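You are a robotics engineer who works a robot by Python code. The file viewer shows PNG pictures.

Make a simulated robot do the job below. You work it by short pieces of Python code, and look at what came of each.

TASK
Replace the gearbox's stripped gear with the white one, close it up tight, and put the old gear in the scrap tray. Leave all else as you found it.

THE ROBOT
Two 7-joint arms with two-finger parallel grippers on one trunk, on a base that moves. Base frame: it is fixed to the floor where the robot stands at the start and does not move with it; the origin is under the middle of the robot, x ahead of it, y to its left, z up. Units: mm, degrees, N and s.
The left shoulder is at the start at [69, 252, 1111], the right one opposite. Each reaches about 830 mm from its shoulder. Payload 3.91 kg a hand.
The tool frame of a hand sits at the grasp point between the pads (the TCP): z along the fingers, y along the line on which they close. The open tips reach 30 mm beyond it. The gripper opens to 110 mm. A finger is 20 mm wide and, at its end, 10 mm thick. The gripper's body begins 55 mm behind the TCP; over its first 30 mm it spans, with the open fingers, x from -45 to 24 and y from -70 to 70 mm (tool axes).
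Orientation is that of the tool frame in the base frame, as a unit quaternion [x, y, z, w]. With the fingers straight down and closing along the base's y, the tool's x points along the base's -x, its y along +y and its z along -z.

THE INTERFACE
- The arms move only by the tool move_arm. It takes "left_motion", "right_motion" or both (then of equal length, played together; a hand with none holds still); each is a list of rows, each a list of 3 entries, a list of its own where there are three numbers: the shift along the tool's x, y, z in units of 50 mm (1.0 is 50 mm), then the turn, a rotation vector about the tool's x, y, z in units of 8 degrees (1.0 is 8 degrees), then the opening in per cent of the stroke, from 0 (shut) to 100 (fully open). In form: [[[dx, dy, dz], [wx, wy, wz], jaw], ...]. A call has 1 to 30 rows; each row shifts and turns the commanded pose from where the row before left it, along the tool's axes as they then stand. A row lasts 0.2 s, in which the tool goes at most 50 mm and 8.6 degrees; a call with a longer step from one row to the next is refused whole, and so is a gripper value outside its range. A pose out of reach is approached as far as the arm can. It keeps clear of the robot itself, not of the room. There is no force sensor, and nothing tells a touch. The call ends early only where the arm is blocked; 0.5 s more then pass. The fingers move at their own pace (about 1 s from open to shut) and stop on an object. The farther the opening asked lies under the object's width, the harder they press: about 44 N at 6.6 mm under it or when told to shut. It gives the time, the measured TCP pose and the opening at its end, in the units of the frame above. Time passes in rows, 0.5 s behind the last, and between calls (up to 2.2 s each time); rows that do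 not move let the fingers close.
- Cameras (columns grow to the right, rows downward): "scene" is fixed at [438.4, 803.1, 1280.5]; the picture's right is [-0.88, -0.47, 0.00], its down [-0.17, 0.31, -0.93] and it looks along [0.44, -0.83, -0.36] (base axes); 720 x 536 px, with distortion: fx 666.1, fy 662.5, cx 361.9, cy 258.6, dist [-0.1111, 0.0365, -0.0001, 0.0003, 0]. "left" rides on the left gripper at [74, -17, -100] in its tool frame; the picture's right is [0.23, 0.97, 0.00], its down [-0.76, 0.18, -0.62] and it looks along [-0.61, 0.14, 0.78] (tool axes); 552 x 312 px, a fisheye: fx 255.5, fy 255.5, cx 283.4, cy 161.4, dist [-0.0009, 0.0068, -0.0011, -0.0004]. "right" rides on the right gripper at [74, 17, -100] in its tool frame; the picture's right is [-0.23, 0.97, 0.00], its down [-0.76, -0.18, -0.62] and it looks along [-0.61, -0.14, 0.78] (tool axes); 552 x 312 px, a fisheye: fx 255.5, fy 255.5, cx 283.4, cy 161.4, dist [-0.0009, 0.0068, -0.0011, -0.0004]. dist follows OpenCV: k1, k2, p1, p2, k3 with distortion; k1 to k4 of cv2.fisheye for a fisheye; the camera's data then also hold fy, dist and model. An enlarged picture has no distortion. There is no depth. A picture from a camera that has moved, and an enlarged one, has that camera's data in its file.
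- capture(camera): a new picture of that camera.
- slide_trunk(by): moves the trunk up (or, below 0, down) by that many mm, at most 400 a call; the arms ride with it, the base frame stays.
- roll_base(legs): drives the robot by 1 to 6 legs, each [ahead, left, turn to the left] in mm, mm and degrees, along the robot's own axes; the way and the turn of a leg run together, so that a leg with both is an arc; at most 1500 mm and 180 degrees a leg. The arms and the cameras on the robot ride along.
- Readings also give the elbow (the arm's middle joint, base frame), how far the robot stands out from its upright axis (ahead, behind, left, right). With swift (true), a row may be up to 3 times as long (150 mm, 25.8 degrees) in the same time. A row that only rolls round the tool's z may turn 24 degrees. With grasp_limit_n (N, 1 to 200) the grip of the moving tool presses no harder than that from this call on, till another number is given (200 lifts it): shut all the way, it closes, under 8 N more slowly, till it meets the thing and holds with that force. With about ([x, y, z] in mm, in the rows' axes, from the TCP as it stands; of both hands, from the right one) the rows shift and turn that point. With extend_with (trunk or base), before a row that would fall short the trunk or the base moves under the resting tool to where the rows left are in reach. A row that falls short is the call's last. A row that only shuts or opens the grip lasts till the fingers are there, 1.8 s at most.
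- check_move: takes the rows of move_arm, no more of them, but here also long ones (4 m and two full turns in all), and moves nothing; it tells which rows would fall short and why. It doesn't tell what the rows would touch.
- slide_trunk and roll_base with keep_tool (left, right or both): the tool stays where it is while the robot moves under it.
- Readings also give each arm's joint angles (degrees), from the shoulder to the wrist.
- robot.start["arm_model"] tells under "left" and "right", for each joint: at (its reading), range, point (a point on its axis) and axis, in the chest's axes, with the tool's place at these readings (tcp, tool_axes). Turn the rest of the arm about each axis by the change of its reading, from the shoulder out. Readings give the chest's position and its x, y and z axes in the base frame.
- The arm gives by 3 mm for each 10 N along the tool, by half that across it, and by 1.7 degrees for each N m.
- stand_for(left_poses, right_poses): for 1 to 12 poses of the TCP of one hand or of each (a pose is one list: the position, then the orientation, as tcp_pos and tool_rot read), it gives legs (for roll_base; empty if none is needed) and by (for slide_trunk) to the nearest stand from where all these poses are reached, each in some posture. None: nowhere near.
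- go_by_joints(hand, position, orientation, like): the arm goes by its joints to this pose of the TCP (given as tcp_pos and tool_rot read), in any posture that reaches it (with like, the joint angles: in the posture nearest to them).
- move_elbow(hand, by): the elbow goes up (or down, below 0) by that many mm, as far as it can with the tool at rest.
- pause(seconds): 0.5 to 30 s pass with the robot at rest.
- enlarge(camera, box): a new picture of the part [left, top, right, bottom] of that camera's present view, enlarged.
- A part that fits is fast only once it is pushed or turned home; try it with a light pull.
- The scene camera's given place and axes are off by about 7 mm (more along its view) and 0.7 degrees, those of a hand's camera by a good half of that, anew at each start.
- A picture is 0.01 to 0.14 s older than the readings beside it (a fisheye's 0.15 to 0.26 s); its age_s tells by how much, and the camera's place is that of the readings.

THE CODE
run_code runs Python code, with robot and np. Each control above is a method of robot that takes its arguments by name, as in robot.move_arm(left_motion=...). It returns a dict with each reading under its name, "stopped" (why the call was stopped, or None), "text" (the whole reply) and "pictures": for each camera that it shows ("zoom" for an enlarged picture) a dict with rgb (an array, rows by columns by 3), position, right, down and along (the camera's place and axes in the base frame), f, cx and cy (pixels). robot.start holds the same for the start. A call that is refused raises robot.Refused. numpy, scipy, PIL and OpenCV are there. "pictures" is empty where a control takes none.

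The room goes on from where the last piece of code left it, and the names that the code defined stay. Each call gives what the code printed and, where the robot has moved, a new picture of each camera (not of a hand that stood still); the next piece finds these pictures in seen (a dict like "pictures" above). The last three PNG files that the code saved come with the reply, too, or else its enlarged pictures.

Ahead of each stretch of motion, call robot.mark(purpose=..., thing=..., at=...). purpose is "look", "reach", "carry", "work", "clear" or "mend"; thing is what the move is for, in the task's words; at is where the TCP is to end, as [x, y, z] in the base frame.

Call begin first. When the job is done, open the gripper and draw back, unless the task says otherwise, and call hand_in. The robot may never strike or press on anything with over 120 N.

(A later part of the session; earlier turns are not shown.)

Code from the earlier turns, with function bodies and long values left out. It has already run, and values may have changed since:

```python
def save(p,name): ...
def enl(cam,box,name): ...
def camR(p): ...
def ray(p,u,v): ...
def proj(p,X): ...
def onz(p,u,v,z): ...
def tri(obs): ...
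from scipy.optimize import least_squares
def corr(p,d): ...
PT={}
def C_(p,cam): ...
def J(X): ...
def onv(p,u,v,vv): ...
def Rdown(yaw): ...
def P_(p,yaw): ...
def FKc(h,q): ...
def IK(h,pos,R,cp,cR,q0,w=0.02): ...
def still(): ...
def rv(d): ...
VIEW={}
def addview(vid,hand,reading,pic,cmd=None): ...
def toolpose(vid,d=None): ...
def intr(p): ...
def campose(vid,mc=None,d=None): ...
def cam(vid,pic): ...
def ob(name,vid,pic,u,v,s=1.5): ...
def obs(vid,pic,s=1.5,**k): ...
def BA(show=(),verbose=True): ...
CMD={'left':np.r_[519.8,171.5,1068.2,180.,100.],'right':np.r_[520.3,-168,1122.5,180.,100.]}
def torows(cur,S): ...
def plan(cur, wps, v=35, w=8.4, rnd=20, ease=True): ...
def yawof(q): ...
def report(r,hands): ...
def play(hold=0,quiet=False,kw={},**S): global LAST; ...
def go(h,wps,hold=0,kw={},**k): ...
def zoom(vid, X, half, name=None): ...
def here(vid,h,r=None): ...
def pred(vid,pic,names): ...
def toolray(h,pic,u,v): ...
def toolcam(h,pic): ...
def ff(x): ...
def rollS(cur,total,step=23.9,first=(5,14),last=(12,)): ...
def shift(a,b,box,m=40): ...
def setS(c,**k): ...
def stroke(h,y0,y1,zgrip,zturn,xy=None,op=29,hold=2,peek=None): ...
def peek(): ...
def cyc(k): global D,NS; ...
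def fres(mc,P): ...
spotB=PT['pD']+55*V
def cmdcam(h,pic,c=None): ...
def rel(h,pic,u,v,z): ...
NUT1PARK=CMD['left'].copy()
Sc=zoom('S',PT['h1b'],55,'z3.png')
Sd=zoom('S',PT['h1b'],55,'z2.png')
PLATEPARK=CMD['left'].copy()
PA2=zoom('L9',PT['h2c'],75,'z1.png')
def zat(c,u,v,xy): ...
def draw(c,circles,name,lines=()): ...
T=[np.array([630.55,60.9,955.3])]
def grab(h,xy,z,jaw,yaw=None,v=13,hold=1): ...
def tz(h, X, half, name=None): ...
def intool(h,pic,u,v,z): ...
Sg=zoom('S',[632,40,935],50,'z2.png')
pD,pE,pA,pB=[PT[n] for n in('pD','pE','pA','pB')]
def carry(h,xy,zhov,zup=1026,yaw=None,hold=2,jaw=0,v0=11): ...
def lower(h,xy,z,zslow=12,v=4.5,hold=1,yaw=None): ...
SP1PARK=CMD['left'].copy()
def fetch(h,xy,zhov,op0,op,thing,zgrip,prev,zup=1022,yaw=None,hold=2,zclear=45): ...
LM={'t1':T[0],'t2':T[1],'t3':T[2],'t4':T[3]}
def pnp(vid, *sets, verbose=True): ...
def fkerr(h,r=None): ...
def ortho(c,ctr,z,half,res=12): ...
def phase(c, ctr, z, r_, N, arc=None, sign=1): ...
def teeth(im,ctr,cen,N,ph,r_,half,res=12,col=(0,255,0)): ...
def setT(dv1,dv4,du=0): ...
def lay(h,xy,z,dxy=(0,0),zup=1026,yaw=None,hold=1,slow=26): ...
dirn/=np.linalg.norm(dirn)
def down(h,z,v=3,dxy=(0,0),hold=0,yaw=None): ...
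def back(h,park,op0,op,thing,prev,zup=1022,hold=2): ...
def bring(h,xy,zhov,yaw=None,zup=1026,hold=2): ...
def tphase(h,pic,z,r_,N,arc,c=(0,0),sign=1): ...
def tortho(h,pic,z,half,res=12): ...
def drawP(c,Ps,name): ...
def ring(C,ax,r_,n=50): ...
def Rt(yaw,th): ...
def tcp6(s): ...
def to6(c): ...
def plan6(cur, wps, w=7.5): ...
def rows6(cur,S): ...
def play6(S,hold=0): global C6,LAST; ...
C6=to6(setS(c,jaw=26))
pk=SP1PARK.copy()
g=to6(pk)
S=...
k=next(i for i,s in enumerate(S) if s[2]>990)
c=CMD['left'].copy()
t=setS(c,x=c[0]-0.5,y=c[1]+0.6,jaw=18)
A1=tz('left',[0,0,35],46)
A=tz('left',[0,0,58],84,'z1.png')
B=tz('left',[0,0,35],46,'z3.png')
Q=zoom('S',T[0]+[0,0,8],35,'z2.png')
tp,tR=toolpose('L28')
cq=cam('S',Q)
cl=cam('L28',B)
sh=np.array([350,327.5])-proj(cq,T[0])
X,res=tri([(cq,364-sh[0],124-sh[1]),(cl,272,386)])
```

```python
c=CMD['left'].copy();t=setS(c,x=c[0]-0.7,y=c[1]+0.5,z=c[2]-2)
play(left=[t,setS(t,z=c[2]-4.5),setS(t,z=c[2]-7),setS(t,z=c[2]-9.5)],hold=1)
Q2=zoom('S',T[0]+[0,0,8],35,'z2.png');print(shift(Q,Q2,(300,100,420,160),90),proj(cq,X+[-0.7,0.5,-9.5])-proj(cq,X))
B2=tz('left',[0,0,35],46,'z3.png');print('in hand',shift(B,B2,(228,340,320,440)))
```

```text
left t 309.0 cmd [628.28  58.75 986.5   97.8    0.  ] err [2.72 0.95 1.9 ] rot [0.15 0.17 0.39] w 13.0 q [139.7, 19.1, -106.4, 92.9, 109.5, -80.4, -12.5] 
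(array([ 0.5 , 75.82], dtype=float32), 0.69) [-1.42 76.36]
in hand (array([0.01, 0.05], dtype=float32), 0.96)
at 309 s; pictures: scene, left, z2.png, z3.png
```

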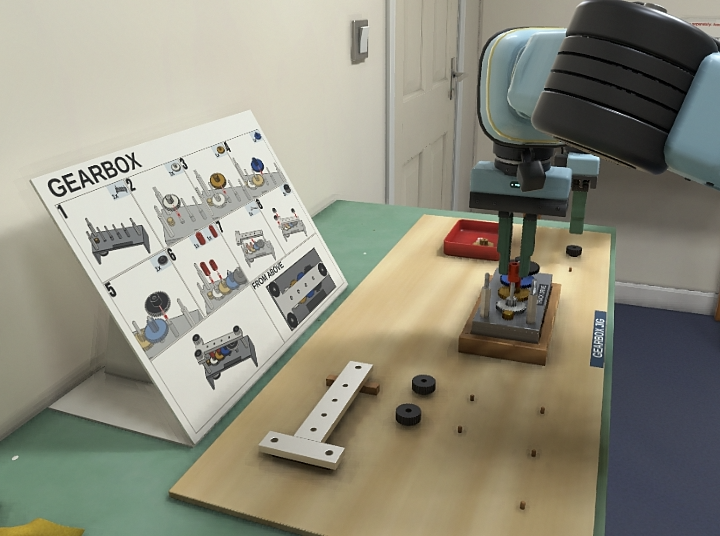

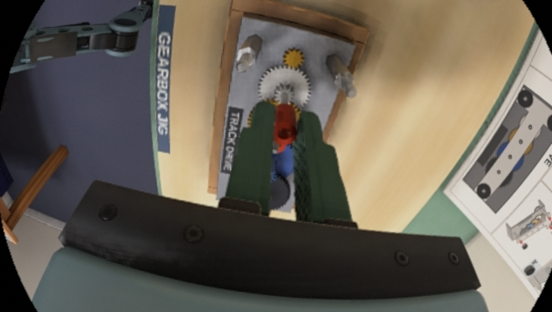

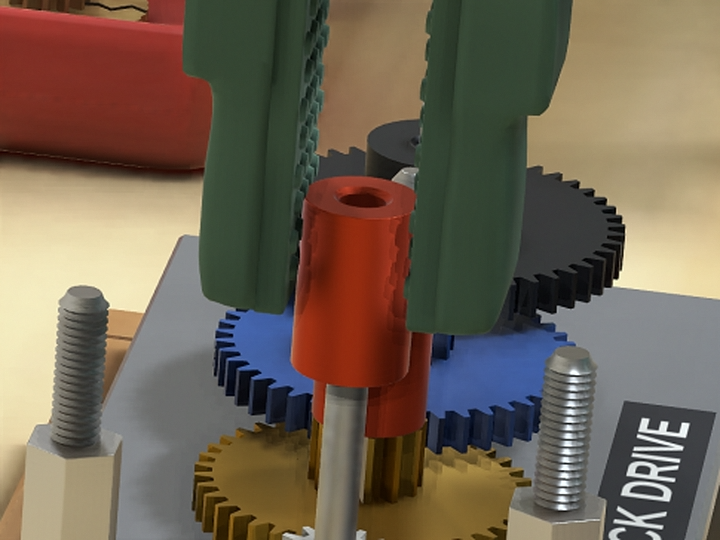

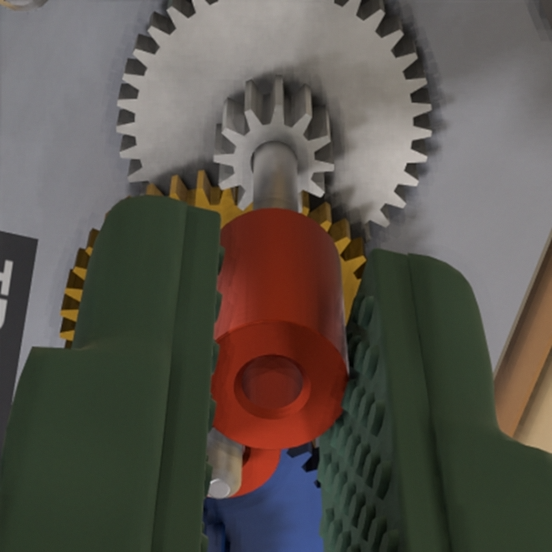

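```python
c=CMD['left'].copy()
go('left',[[c[0],c[1],967,c[3],0,7,2],[c[0],c[1],962.2,c[3],0,2.5]],hold=0)
Sv=zoom('S',[632,40,935],50,'z2.png')
print('spacer vs before',shift(Sg,Sv,(290,250,375,380)),'stud',shift(Sg,Sv,(130,170,180,210)))
```

```text
left t 310.4 cmd [628.28  58.75 962.2   97.8    0.  ] err [0.92 1.35 1.5 ] rot [-0.08 -0.09  0.31] w 13.0 q [137.4, 19.3, -107.3, 93.9, 107.1, -78.4, -11.6] 
spacer vs before (array([ 3.93, -2.08], dtype=float32), 0.81) stud (array([ 3.  , -0.59], dtype=float32), 0.98)
at 310 s; pictures: scene, left, z2.png
```

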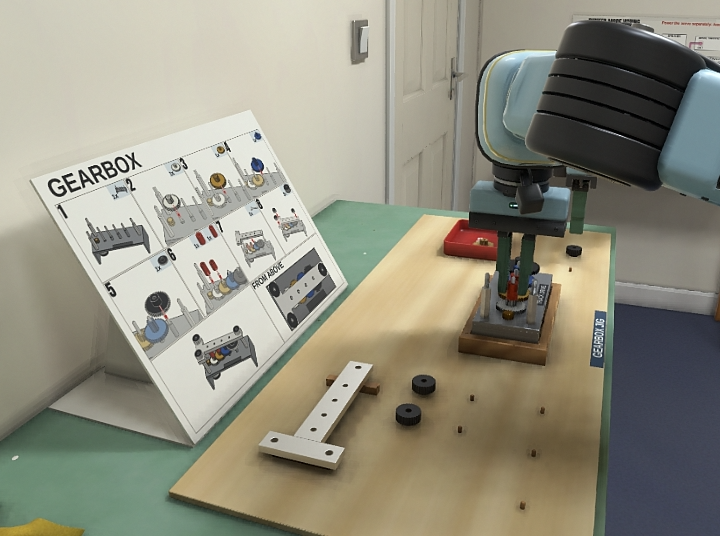

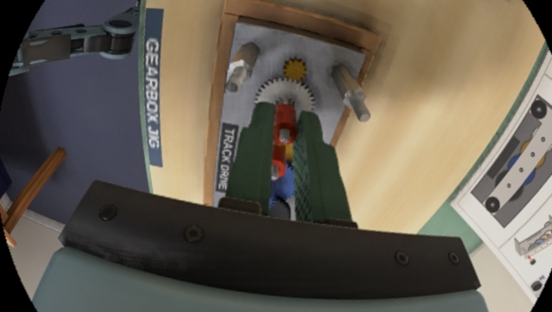

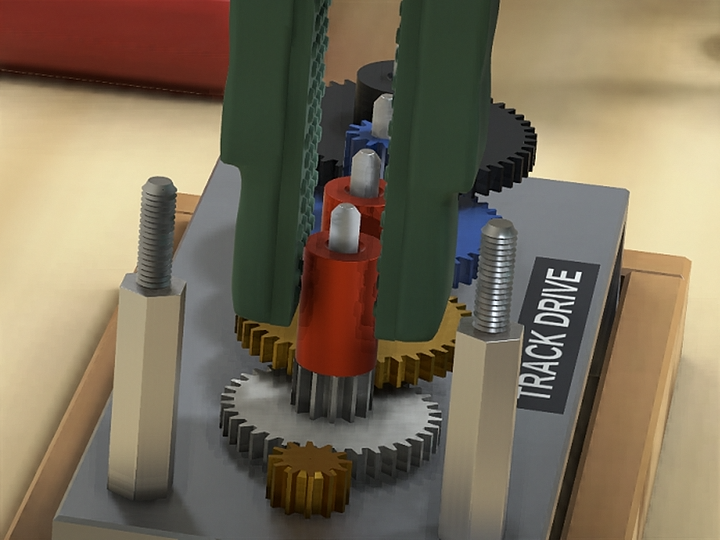

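```python
pk=PLATEPARK.copy();pk[:3]-=[0.4,0.2,0.6]
back('left',pk,21,38,'top plate of the gearbox','first red spacer on its shaft')
PA3=zoom('L9',PT['h2c'],75,'z1.png');print(shift(PA2,PA3,(240,270,300,330)),shift(PA2,PA3,(285,105,345,165)),shift(PA2,PA3,(205,410,255,455)))
Sw=zoom('S',[632,40,935],50,'z2.png')
```

```text
left t 314.9 cmd [738.35 328.12 906.6   97.8   38.  ] err [1.65 2.18 0.2 ] rot [0.   0.   0.31] w 42.2 q [130.2, 40.5, -112.4, 71.9, 102.9, -78.7, -53.4] 
(array([-1.83, -3.1 ], dtype=float32), 0.93) (array([-2.2 , -4.28], dtype=float32), 0.99) (array([-1.56, -2.07], dtype=float32), 0.99)
at 315 s; pictures: scene, left, z1.png, z2.png
```

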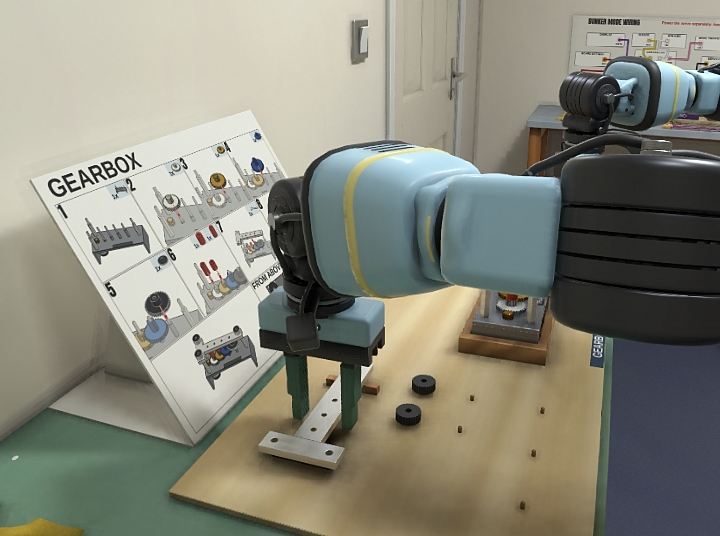

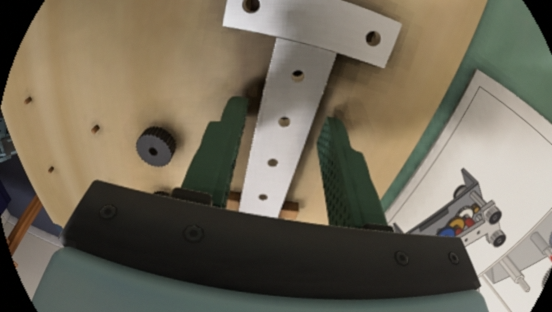

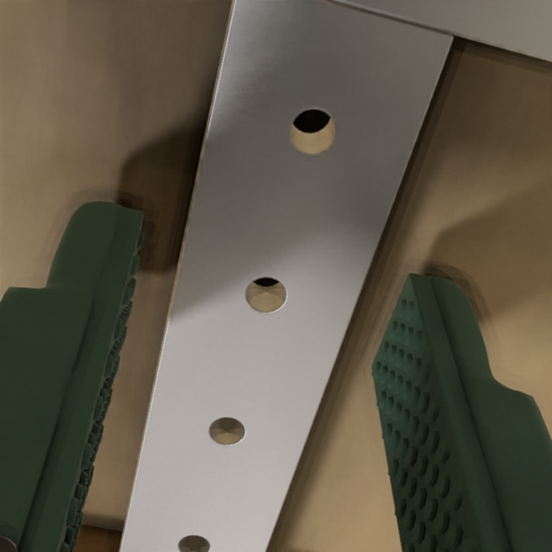

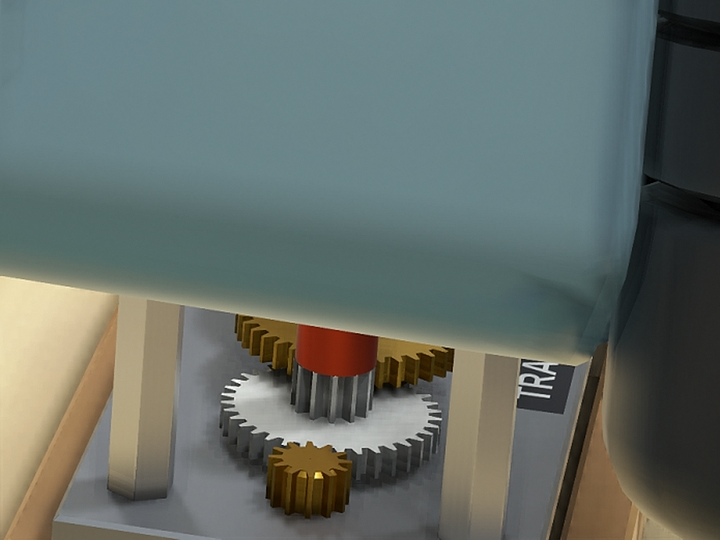

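```python
c=CMD['left'].copy();t=setS(c,x=c[0]-0.3,y=c[1]+0.3,jaw=32)
play(left=[t,setS(t,jaw=0)],kw=dict(grasp_limit_n=200))
robot.mark(purpose='carry',thing='top plate, onto the studs and shafts',at=[633.,29.,976.])
c=CMD['left'].copy();xy=(631.9,28.3)
go('left',[[c[0],c[1],c[2]+10,c[3],0,6,2],[c[0],c[1],1022,c[3],0,26,30],[xy[0],xy[1],1022,c[3],0,36,8],[xy[0],xy[1],1004,c[3],0,10,2],[xy[0],xy[1],997.5,c[3],0,4]],hold=2)
here('L29','left')
PA4=zoom('L9',PT['h2c'],75);print('in hand',shift(PA2,PA4,(240,270,300,330)),shift(PA2,PA4,(285,105,345,165)),shift(PA2,PA4,(205,410,255,455)))
PB2=enl('left',[215,0,415,120],'z1.png')
Sx=zoom('S',[632,40,962],62,'z2.png')
PC=enl('left',[150,40,350,215],'z3.png');print(fkerr('left'))
```

```text
left t 315.9 cmd [738.05 328.42 906.6   97.8    0.  ] err [ 0.45 -0.22  1.6 ] rot [ 0.09 -0.08  0.31] w 27.6 q [130.3, 40.6, -112.3, 72.2, 102.8, -78.6, -53.2] 
left t 320.2 cmd [631.9  28.3 997.5  97.8   0. ] err [ 2.1 -0.4  2.3] rot [ 0.17 -0.15  0.64] w 27.6 q [140.8, 14.1, -105.5, 88.3, 111.4, -81.4, -11.9] 
in hand (array([  4.37, -18.42], dtype=float32), 0.89) (array([  3.08, -15.29], dtype=float32), 0.85) (array([  5.34, -21.59], dtype=float32), 0.98)
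[1.78 0.56]
at 320 s; pictures: scene, left, z1.png, z2.png, z3.png
```

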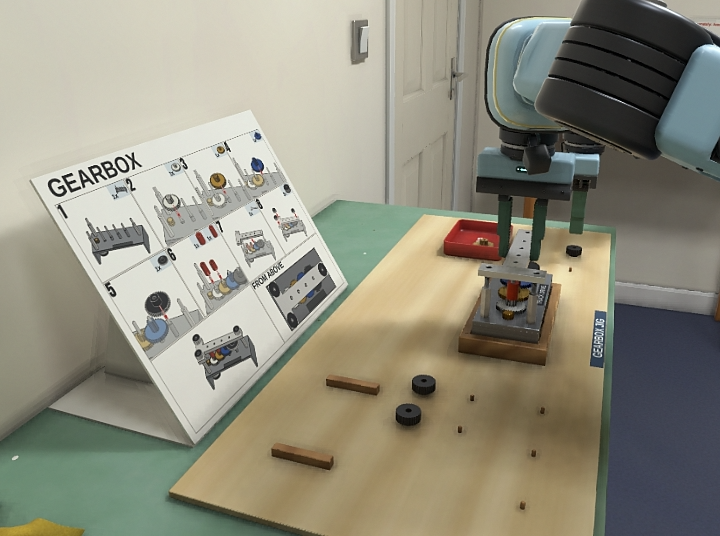

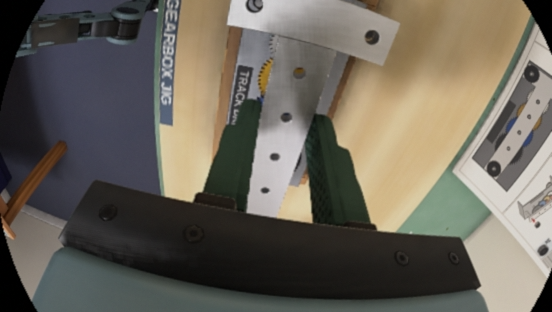

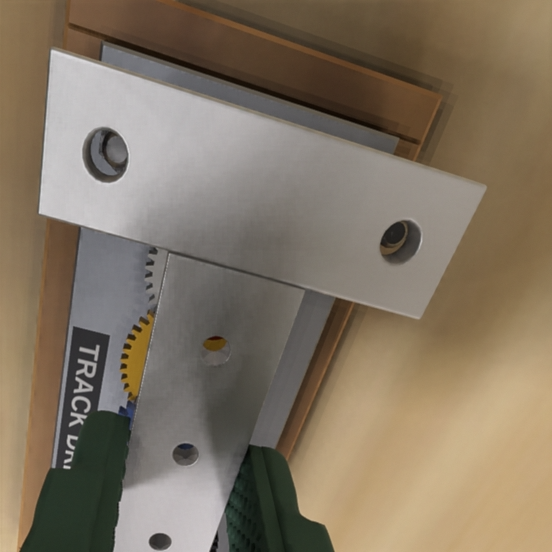

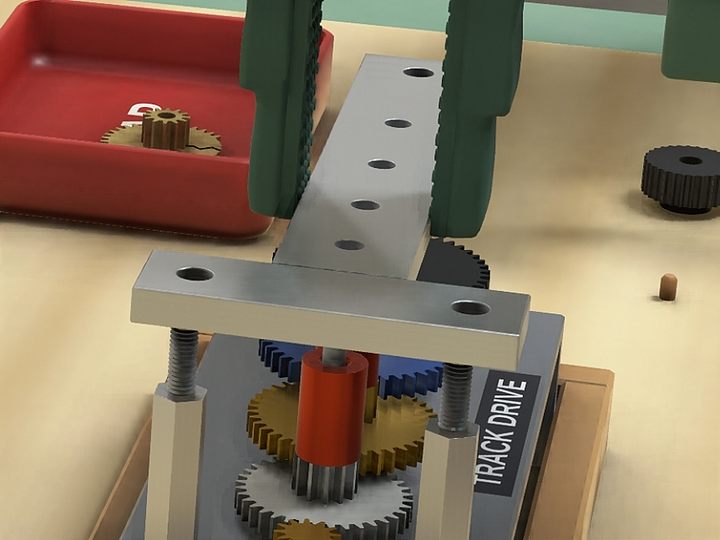

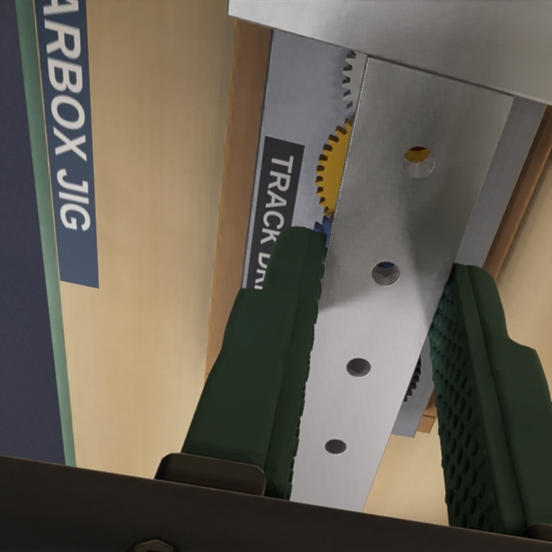

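```python
PM={'s1':(-28,27.9),'s2':(-28,-27.9),'h1':(0,0),'h2':(26,0),'h3':(54,0),'h4':(84,0),'s3':(124.1,0)}
vn=np.array([-dirn[1],dirn[0],0]);
def platepts(x):
    R=rv(x[3:]);return {n:x[:3]+R@((a-32)*dirn+b*vn) for n,(a,b) in PM.items()}
def fitplate(vid,hobs,sobs,extra_h=()):
    v=VIEW[vid]
    def f(z):
        P=platepts(z[:6]);o,R=campose(vid,None,z[6:]);r=[]
        for pic,dd in hobs:
            for n,uv in dd.items():
                c=((P[n] if n in P else LM[n[2:]])-o)@R;s=uv[2] if len(uv)>2 else 1.2
                r+=[(c[0]/c[2]*pic['f']+pic['cx']-uv[0])/s,(c[1]/c[2]*pic['f']+pic['cy']-uv[1])/s]
        for pic,dd in sobs:
            cc=cam('S',pic)
            for n,uv in dd.items(): r+=list((proj(cc,P[n])-uv)/1.0)
        return np.r_[r,z[6:]/v['s']]
    s=least_squares(f,np.r_[634,29,976,0,0,0,np.zeros(6)]);v['d']=s.x[6:]
    return s
hob=[(PB2,dict(s2=(106,154),s1=(401,241),h1=(216,351),h2=(186,454),h3=(160,541))),(PC,dict(h1=(419.5,162),h2=(386,273),h3=(358.5,367),h4=(335.5,446.5),L_b_lab3=(99,289)))]
LM['b_lab3']=PT['b_lab3'].copy()
sob=[(Sx,dict(s1=(195,274),s2=(470,308),h1=(349,245),h2=(365,204.5),h3=(381,164),h4=(398,123),s3=(418,72)))]
s=fitplate('L29',hob,sob);print(s.x,s.fun.round(1));P=platepts(s.x[:6])
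for n in P: print(n,P[n])
tp,tR=toolpose('L29');print('tool',tp,'plate in tool',(s.x[:3]-tp)@tR)
cl=cam('L29',PB2);print('stud tips',onz(cl,394,234,967.35),onz(cl,114,153,967.4),LM['s1'],LM['s2'])
cs=cam('S',Sv);print('scene studs',onz(cs,159,180.5,967.3),onz(cs,499.5,223,967.45),onz(cs,346,206,954.95),onz(cs,367.5,151.5,954.95),T[0],T[1])
```

```text
[633.77  27.65 973.96   1.07  -0.08   0.37  -0.47   0.34  -0.4   -0.01   0.02  -0.01] [ 0.6  0.4 -0.5  0.2  0.  -1.1 -0.2  0.1  0.3  0.6 -0.7 -0.8  0.1  0.2  0.3  0.2  0.3  0.2 -0.5 -0.4 -0.3 -0.3  0.  -0.2  0.1 -0.2  0.1  0.3  0.3  0.1 -0.3
  0.1  0.2 -0.  -0.8  0.6 -0.7 -0.1  0.2 -0.1]
s1 [652.59  91.08 975.17]
s2 [597.39  82.91 974.94]
h1 [629.09  59.3  974.54]
h2 [632.89  33.59 974.07]
h3 [636.99   5.89 973.56]
h4 [641.38 -23.78 973.01]
s3 [647.25 -63.44 972.28]
tool [633.65  28.4  998.9 ] plate in tool [-0.81 -0.05 24.93]
stud tips [653.68  91.43 967.35] [598.    82.89 967.4 ] [654.16  91.7  967.31] [598.45  83.92 967.44]
scene studs [654.02  91.29 967.3 ] [598.51  83.72 967.45] [630.42  59.01 954.95] [634.04  33.15 954.95] [630.18  59.85 954.95] [633.82  34.11 954.95]
at 320 s; pictures: none, as the robot has not moved
```

```python
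c=CMD['left'].copy();t=setS(c,x=c[0]+0.7,y=c[1]+0.1,yaw=c[3]-0.25)
play(left=[t,setS(t,z=c[2]-2),setS(t,z=c[2]-5),setS(t,z=c[2]-8)])
Sy=zoom('S',[632,40,962],62,'z2.png')
print('crossbar',shift(Sx,Sy,(130,245,240,330),60),shift(Sx,Sy,(430,285,535,370),60),'far end',shift(Sx,Sy,(355,50,440,135),60),'finger',shift(Sx,Sy,(435,150,500,240),60))
PB3=enl('left',[215,0,415,120],'z1.png')
```

```text
left t 321.3 cmd [632.6   28.4  989.5   97.55   0.  ] err [2.8 0.8 0.7] rot [-0.02  0.32  0.4 ] w 27.6 q [139.7, 14.1, -105.6, 88.1, 111.0, -81.0, -12.6] 
crossbar (array([-9.08, 37.85], dtype=float32), 0.61) (array([-11.8 ,  36.99], dtype=float32), 0.64) far end (array([-7.19, 32.83], dtype=float32), 0.49) finger (array([-5.06, 15.13], dtype=float32), 0.88)
at 321 s; pictures: scene, left, z2.png, z1.png
```

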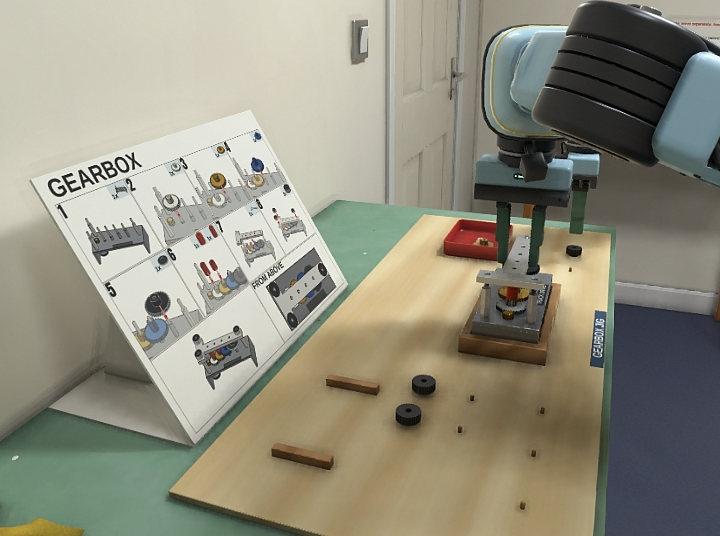

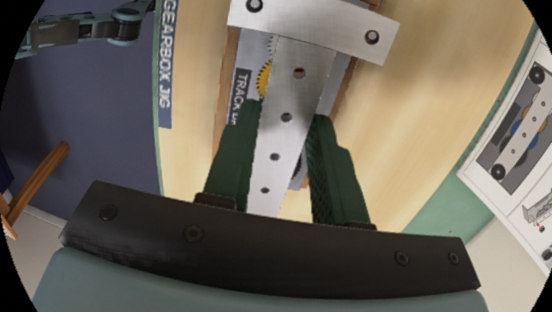

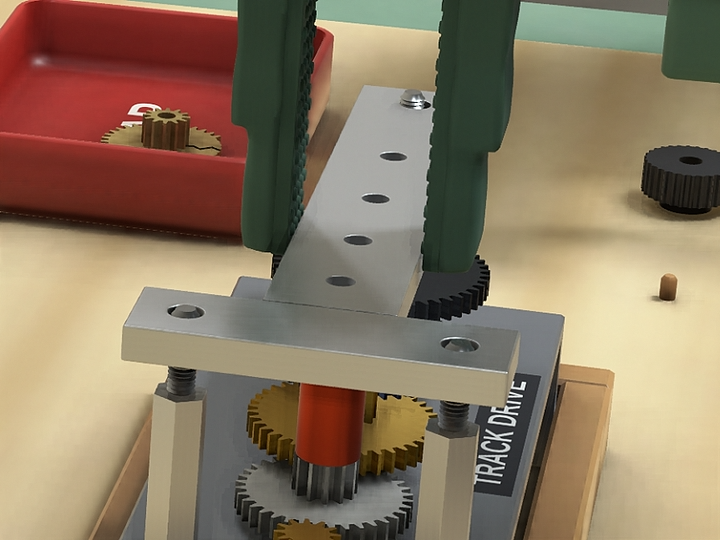

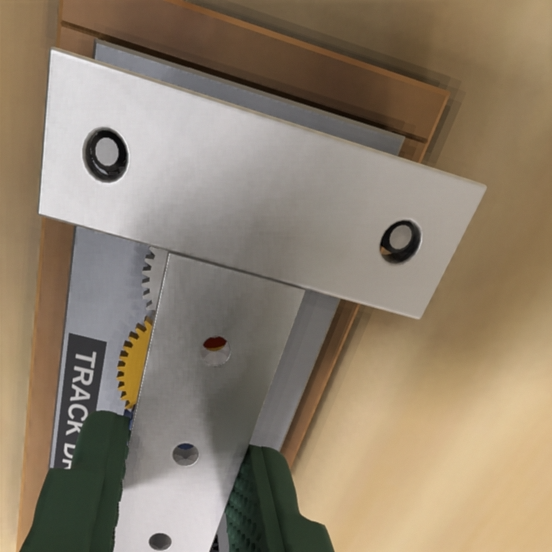

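```python
c=CMD['left'].copy()
go('left',[[c[0]-0.1,c[1],c[2]-9.8,c[3],0]],v=2.5)
Sz=zoom('S',PT['h1b'],55,'z2.png')
print('crossbar vs before removal',shift(Sd,Sz,(100,270,160,370)),shift(Sd,Sz,(500,320,565,425)),'studs',shift(Sd,Sz,(160,240,200,290)))
PB4=enl('left',[215,0,415,120],'z1.png')
```

```text
left t 322.5 cmd [632.5   28.4  979.7   97.55   0.  ] err [1.6 1.1 3. ] rot [-0.26  0.23  0.32] w 27.6 q [138.8, 14.3, -105.9, 88.6, 110.1, -80.0, -12.3] 
crossbar vs before removal (array([-0.97, -7.45], dtype=float32), 0.91) (array([ 1.64, -0.93], dtype=float32), 0.72) studs (array([ 2.78, -0.55], dtype=float32), 0.94)
at 323 s; pictures: scene, left, z2.png, z1.png
```

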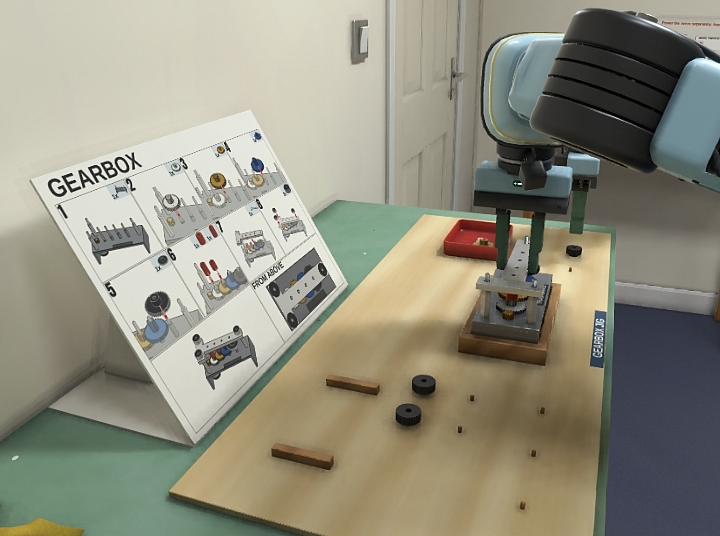

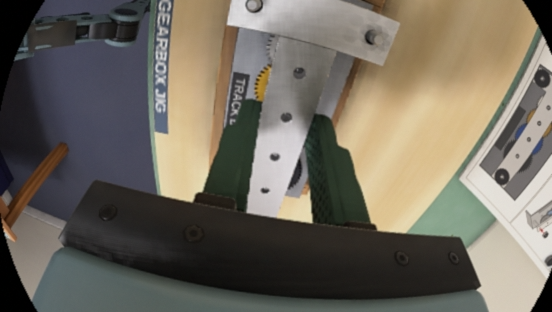

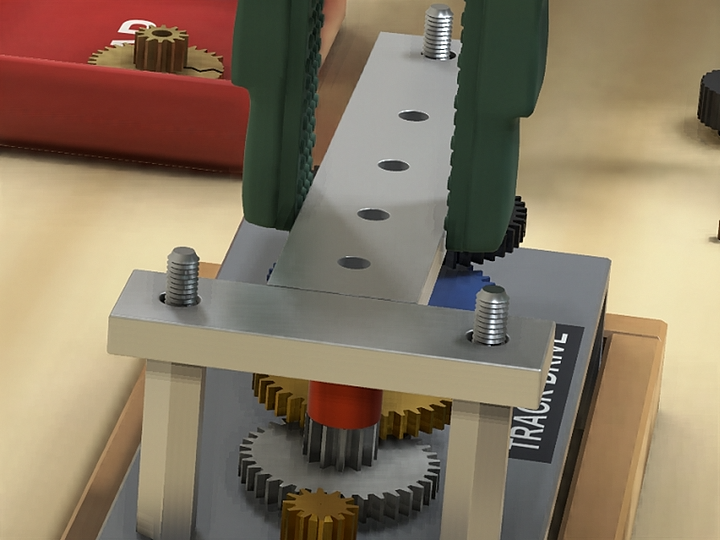

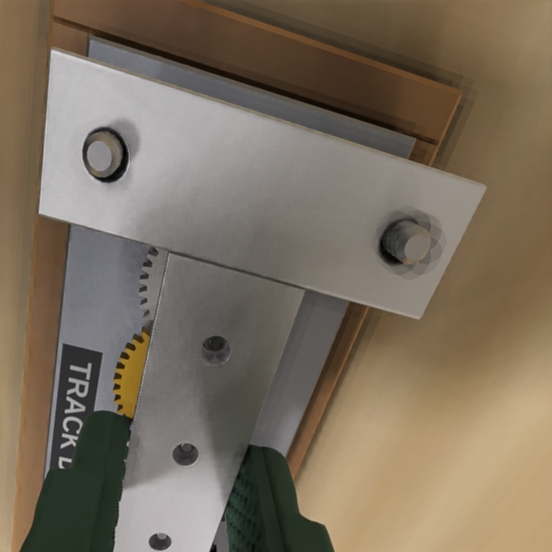

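```python
c=CMD['left'].copy()
robot.mark(purpose='clear',thing='top plate on the gearbox',at=[float(c[0]),float(c[1]),1022])
play(left=[setS(c,jaw=36)])
Sz2=zoom('S',PT['h1b'],55,'z2.png')
print('crossbar vs before removal',shift(Sc,Sz2,(100,270,160,370)),shift(Sc,Sz2,(500,320,565,425)),'far',shift(Sc,Sz2,(360,25,420,130)),'studs',shift(Sc,Sz2,(160,240,200,290)),shift(Sc,Sz2,(415,0,460,40)))
```

```text
left t 323.1 cmd [632.5   28.4  979.7   97.55  36.  ] err [ 3.2 -0.8  1.2] rot [-0.31 -0.18  0.32] w 39.8 q [138.9, 14.3, -106.0, 89.0, 109.6, -79.8, -11.8] 
crossbar vs before removal (array([ 3.08, -1.95], dtype=float32), 0.93) (array([ 2.35, -0.88], dtype=float32), 0.9) far (array([ 4.47, -1.18], dtype=float32), 0.95) studs (array([ 3.19, -0.55], dtype=float32), 0.93) (array([1.42, 0.  ]), 0.75)
at 323 s; pictures: scene, left, z2.png
```

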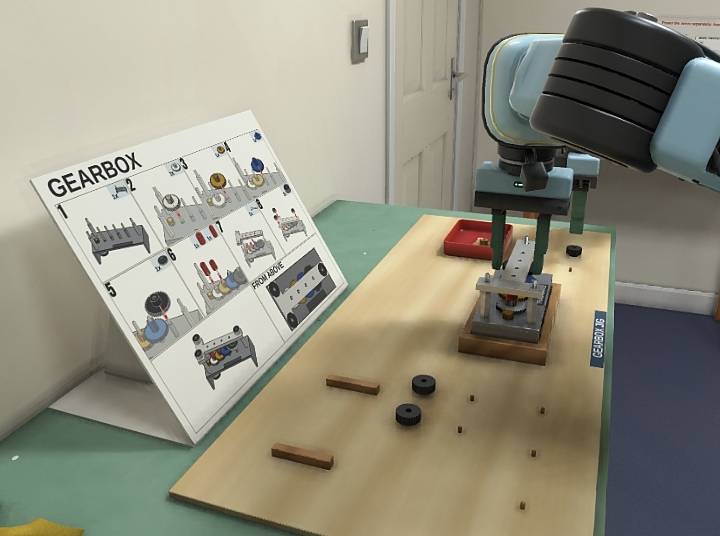

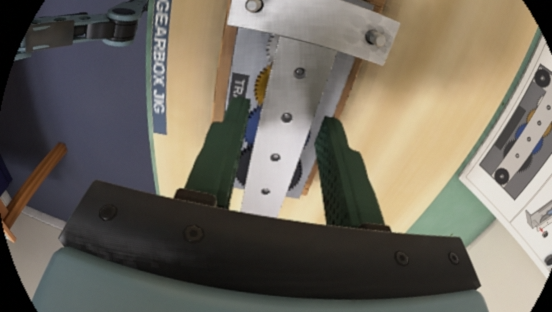

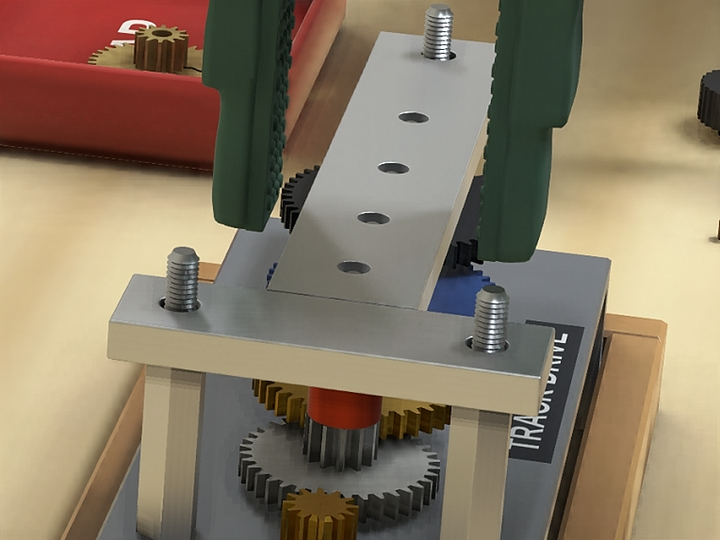

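```python
pk=NUT1PARK.copy();pk[:3]-=[1.6,0.3,0.6]
robot.mark(purpose='reach',thing='thumb nut on the board',at=[float(v) for v in pk[:3]])
c=CMD['left'].copy();x,y,z,yaw=pk[:4]
go('left',[[c[0],c[1],1022,c[3],36,17,12],[x,y,1016,yaw,34,40,40],[x,y,z+12,yaw,34,24,4],[x,y,z,yaw,34,6]],hold=2)
here('L30','left')
A=tz('left',[0,0,19.5],50,'z1.png');print('axis',proj(toolcam('left',A),[0,0,19.5]),fkerr('left'))
Q=zoom('S',np.r_[spotB[:2],885],45,'z2.png')
```

```text
left t 326.4 cmd [676.45 222.8  903.42  97.8   34.  ] err [ 1.65 -0.5   1.08] rot [0.14 0.33 0.39] w 37.4 q [132.4, 38.1, -112.2, 92.1, 100.4, -76.1, -31.2] 
axis [272.68 284.04] [ 1.19 -0.13]
at 326 s; pictures: scene, left, z1.png, z2.png
```

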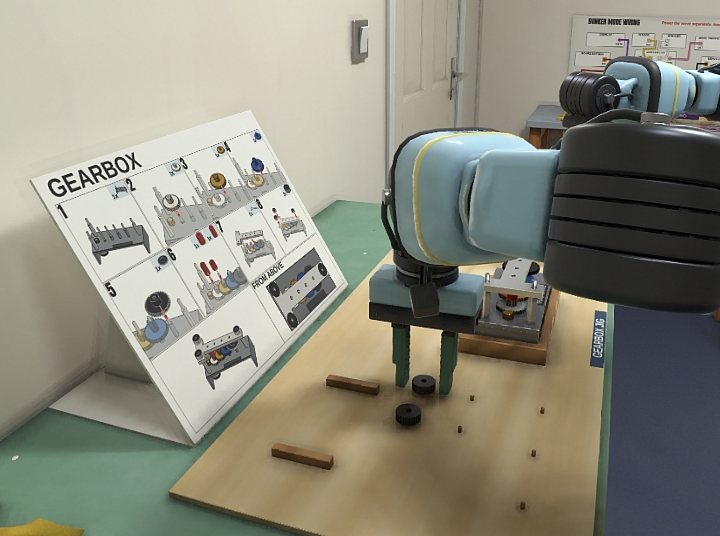

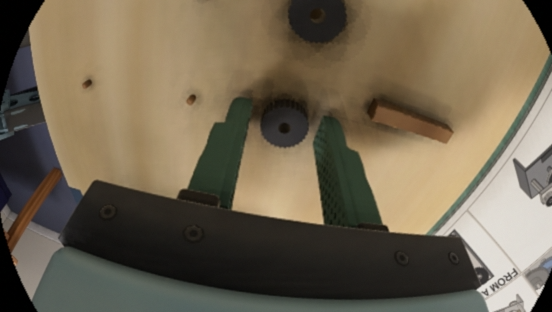

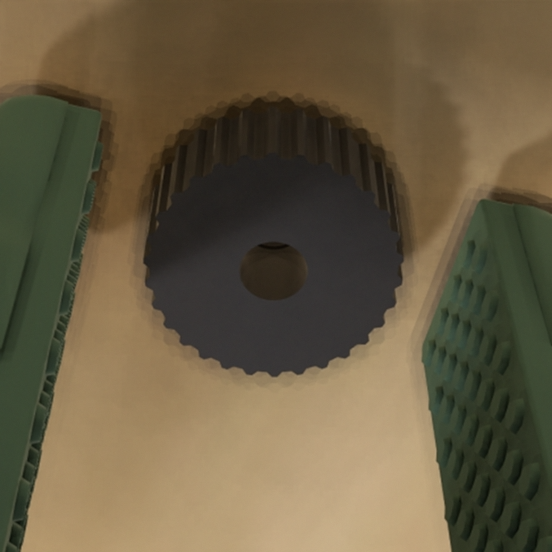

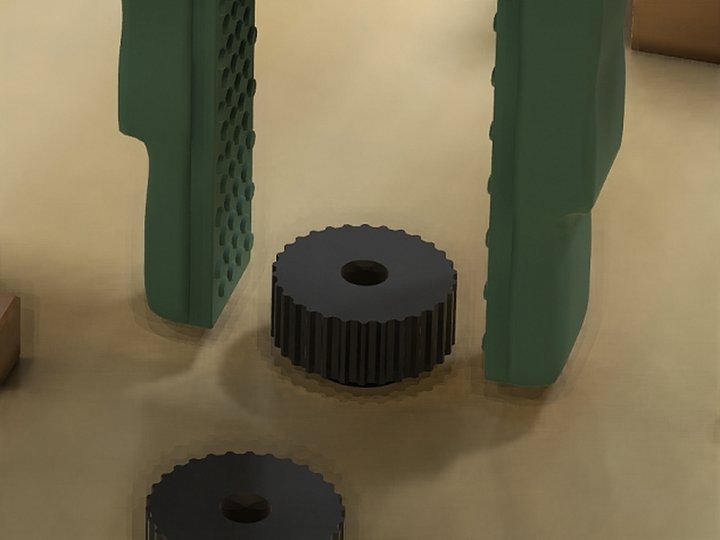

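```python
c=CMD['left'].copy();t=setS(c,x=c[0]-0.1,y=c[1]+1.0,z=c[2]-0.2,jaw=28)
play(left=[t,setS(t,jaw=0)],hold=1)
A1=tz('left',[0,0,19.5],50,'z3.png')
robot.mark(purpose='carry',thing='thumb nut, onto the far stud of the crossbar',at=[653.8,91.4,995.])
c=CMD['left'].copy();xy=(651.8,90.8)
go('left',[[c[0],c[1],c[2]+10,c[3],0,6,2],[c[0],c[1],1026,c[3]+50,0,28,30],[xy[0],xy[1],1026,255,0,40,8],[xy[0],xy[1],1009,268,0,12,2],[xy[0],xy[1],1002.3,268,0,4]],hold=2)
here('L31','left')
B=tz('left',[0,0,19.5],50);print('in hand',shift(A1,B,(235,250,312,320)))
A=tz('left',[10,25,48],90,'z1.png')
Q=zoom('S',[653.8,91.4,972],35,'z2.png');print(fkerr('left'))
```

```text
left t 327.3 cmd [676.35 223.8  903.22  97.8    0.  ] err [0.65 0.4  0.98] rot [-0.01  0.16  0.39] w 24.4 q [132.4, 38.2, -112.2, 92.0, 100.4, -76.2, -31.4] 
left t 332.8 cmd [ 651.8   90.8 1002.3  268.     0. ] err [ 1.9 -0.7  0.6] rot [-0.08  0.08  0.06] w 24.4 q [151.0, 17.9, -121.3, 89.6, 122.0, -72.8, 146.3] 
in hand (array([4.99, 4.24], dtype=float32), 0.64)
[ 1.81 -0.27]
at 333 s; pictures: scene, left, z3.png, z1.png, z2.png
```

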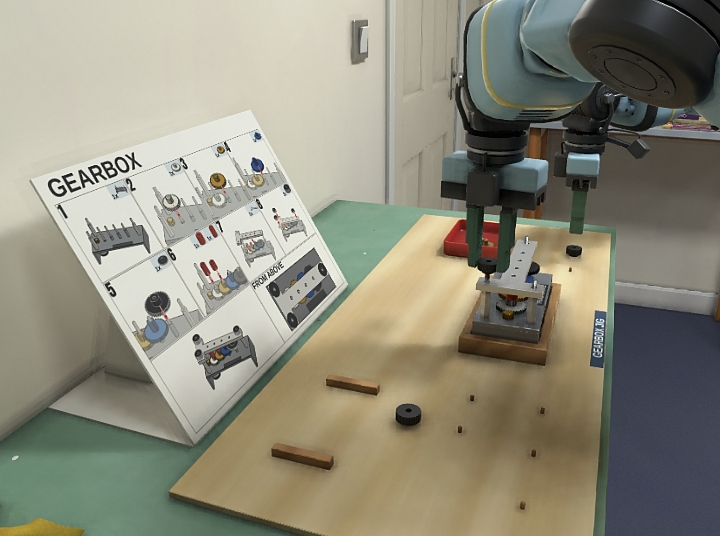

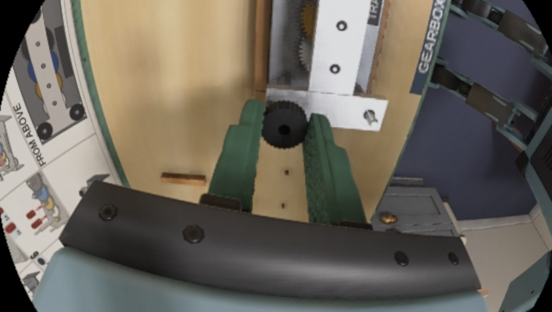

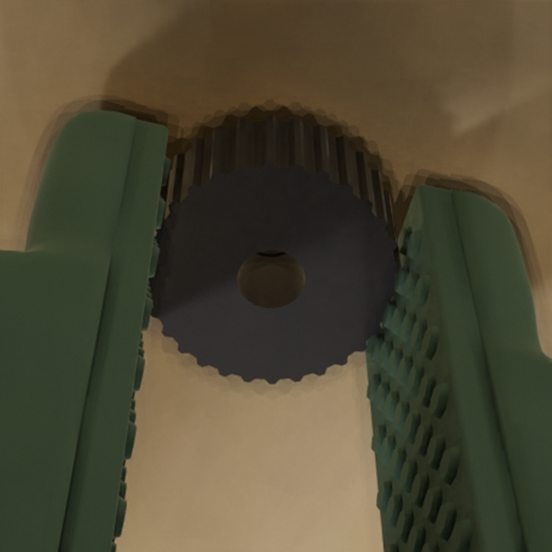

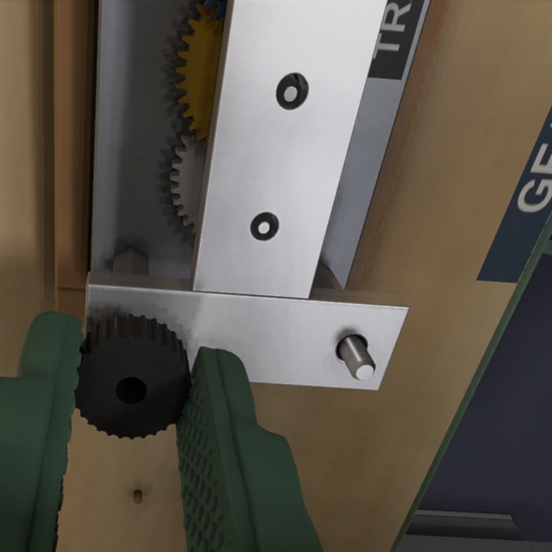

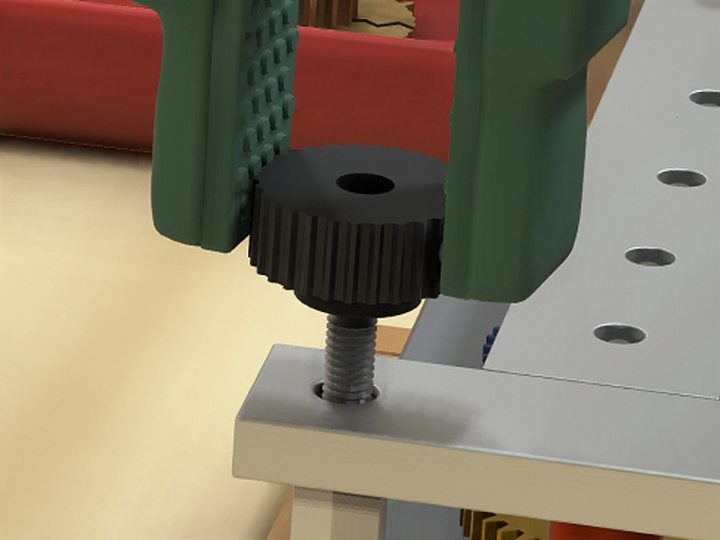

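```python
e=pnp('L31',(A,dict(t1=(264,228),t2=(290,93),s2=(366,371))))
tp,tR=toolpose('L31');cq=cam('S',Q);cl=cam('L31',A)
Sz2c=cam('S',Sz2);gsh=onz(Sz2c,184,250.5,967.3)-LM['s1'];print('stud1 now',gsh+LM['s1'],gsh)
cq2=dict(cq);cq2['position']=cq['position']-gsh*[1,1,0]
X,res=tri([(cq2,366,183),(cl,130,390)]);print('nut top - stud tip',X-LM['s1'],res,'in tool',(X-tp)@tR)
print('by tool',tp+tR@intool('left',A,130,390,19.8)-LM['s1'],intool('left',A,130,390,19.8))
```

```text
L31 tool [ 653.78   90.56 1003.4 ] minus cmd [ 1.98 -0.24  1.1 ] sd [0.24 0.2  0.49] res [-0.09 -1.35  0.63 -0.39 -0.82  2.25]
stud1 now [653.88  91.22 967.3 ] [-0.28 -0.49 -0.01]
nut top - stud tip [-0.18 -0.95 15.4 ] [0.13, 0.13] in tool [-0.2  -0.23 20.68]
by tool [ 0.06 -1.45 16.28] [ 0.29 -0.48 19.8 ]
at 333 s; pictures: none, as the robot has not moved
```

```python
c=CMD['left'].copy();t=setS(c,x=c[0]+0.15,y=c[1]+0.9,z=c[2]-0.6)
play(left=[t,setS(t,z=c[2]-3),setS(t,z=c[2]-5.5),setS(t,z=c[2]-8),setS(t,z=c[2]-9.6)],hold=1)
Q2=zoom('S',[653.8,91.4,972],35,'z2.png');s=shift(Q,Q2,(325,165,405,205),90);print(s,proj(cq,X-[0,0,8.4])-proj(cq,X))
B2=tz('left',[0,0,19.5],50,'z1.png');print('in hand',shift(B,B2,(200,330,345,390)))
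```

```text
left t 334.2 cmd [651.95  91.7  992.7  268.     0.  ] err [1.85 0.2  2.6 ] rot [0.   0.16 0.06] w 24.4 q [150.2, 18.1, -121.6, 89.9, 121.3, -72.1, 146.5] 
(array([-10.59,  69.17], dtype=float32), 0.99) [-4.33 66.37]
in hand (array([-0.15,  0.05], dtype=float32), 1.0)
at 334 s; pictures: scene, left, z2.png, z1.png
```

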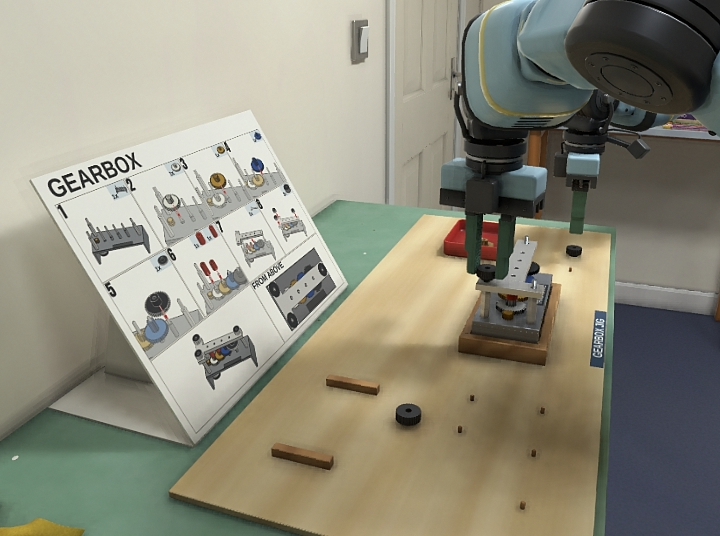

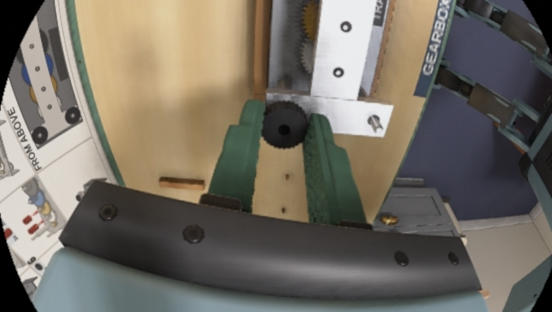

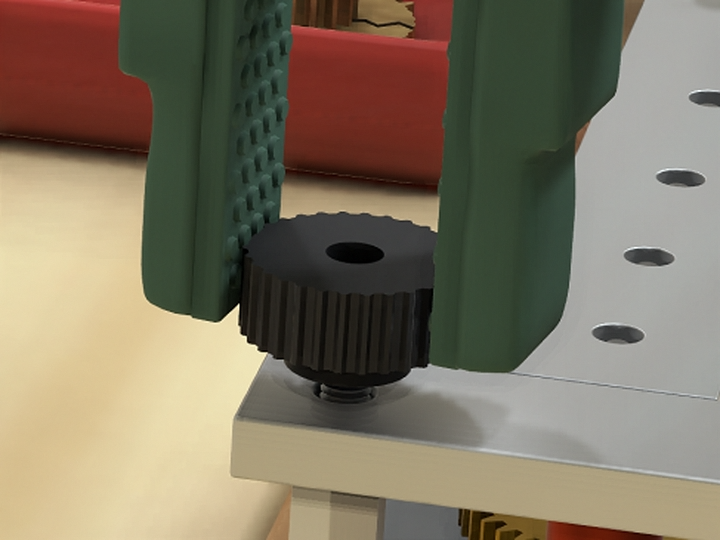

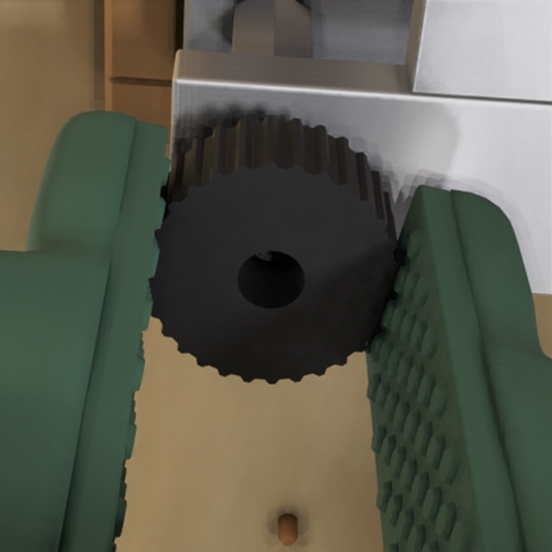

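```python
robot.mark(purpose='work',thing='thumb nut on the far stud of the crossbar',at=[float(v) for v in CMD['left'][:3]])
play(left=rollS(CMD['left'],-308),hold=1)
Q3=zoom('S',[653.8,91.4,972],35,'z2.png')
B3=tz('left',[0,0,19.5],50,'z1.png');print('in hand',shift(B2,B3,(200,330,345,390)))
print('plate',shift(Q2,Q3,(228,400,420,500)))
```

```text
left t 337.6 cmd [651.95  91.7  992.7  -40.     0.  ] err [ 3.05 -0.3   1.1 ] rot [-0.22  0.08  0.38] w 24.4 q [129.6, 24.0, -92.9, 89.8, 100.1, -91.5, -153.9] 
in hand (array([-0.33,  0.05], dtype=float32), 0.96)
plate (array([-1.57, -0.72], dtype=float32), 0.98)
at 338 s; pictures: scene, left, z2.png, z1.png
```

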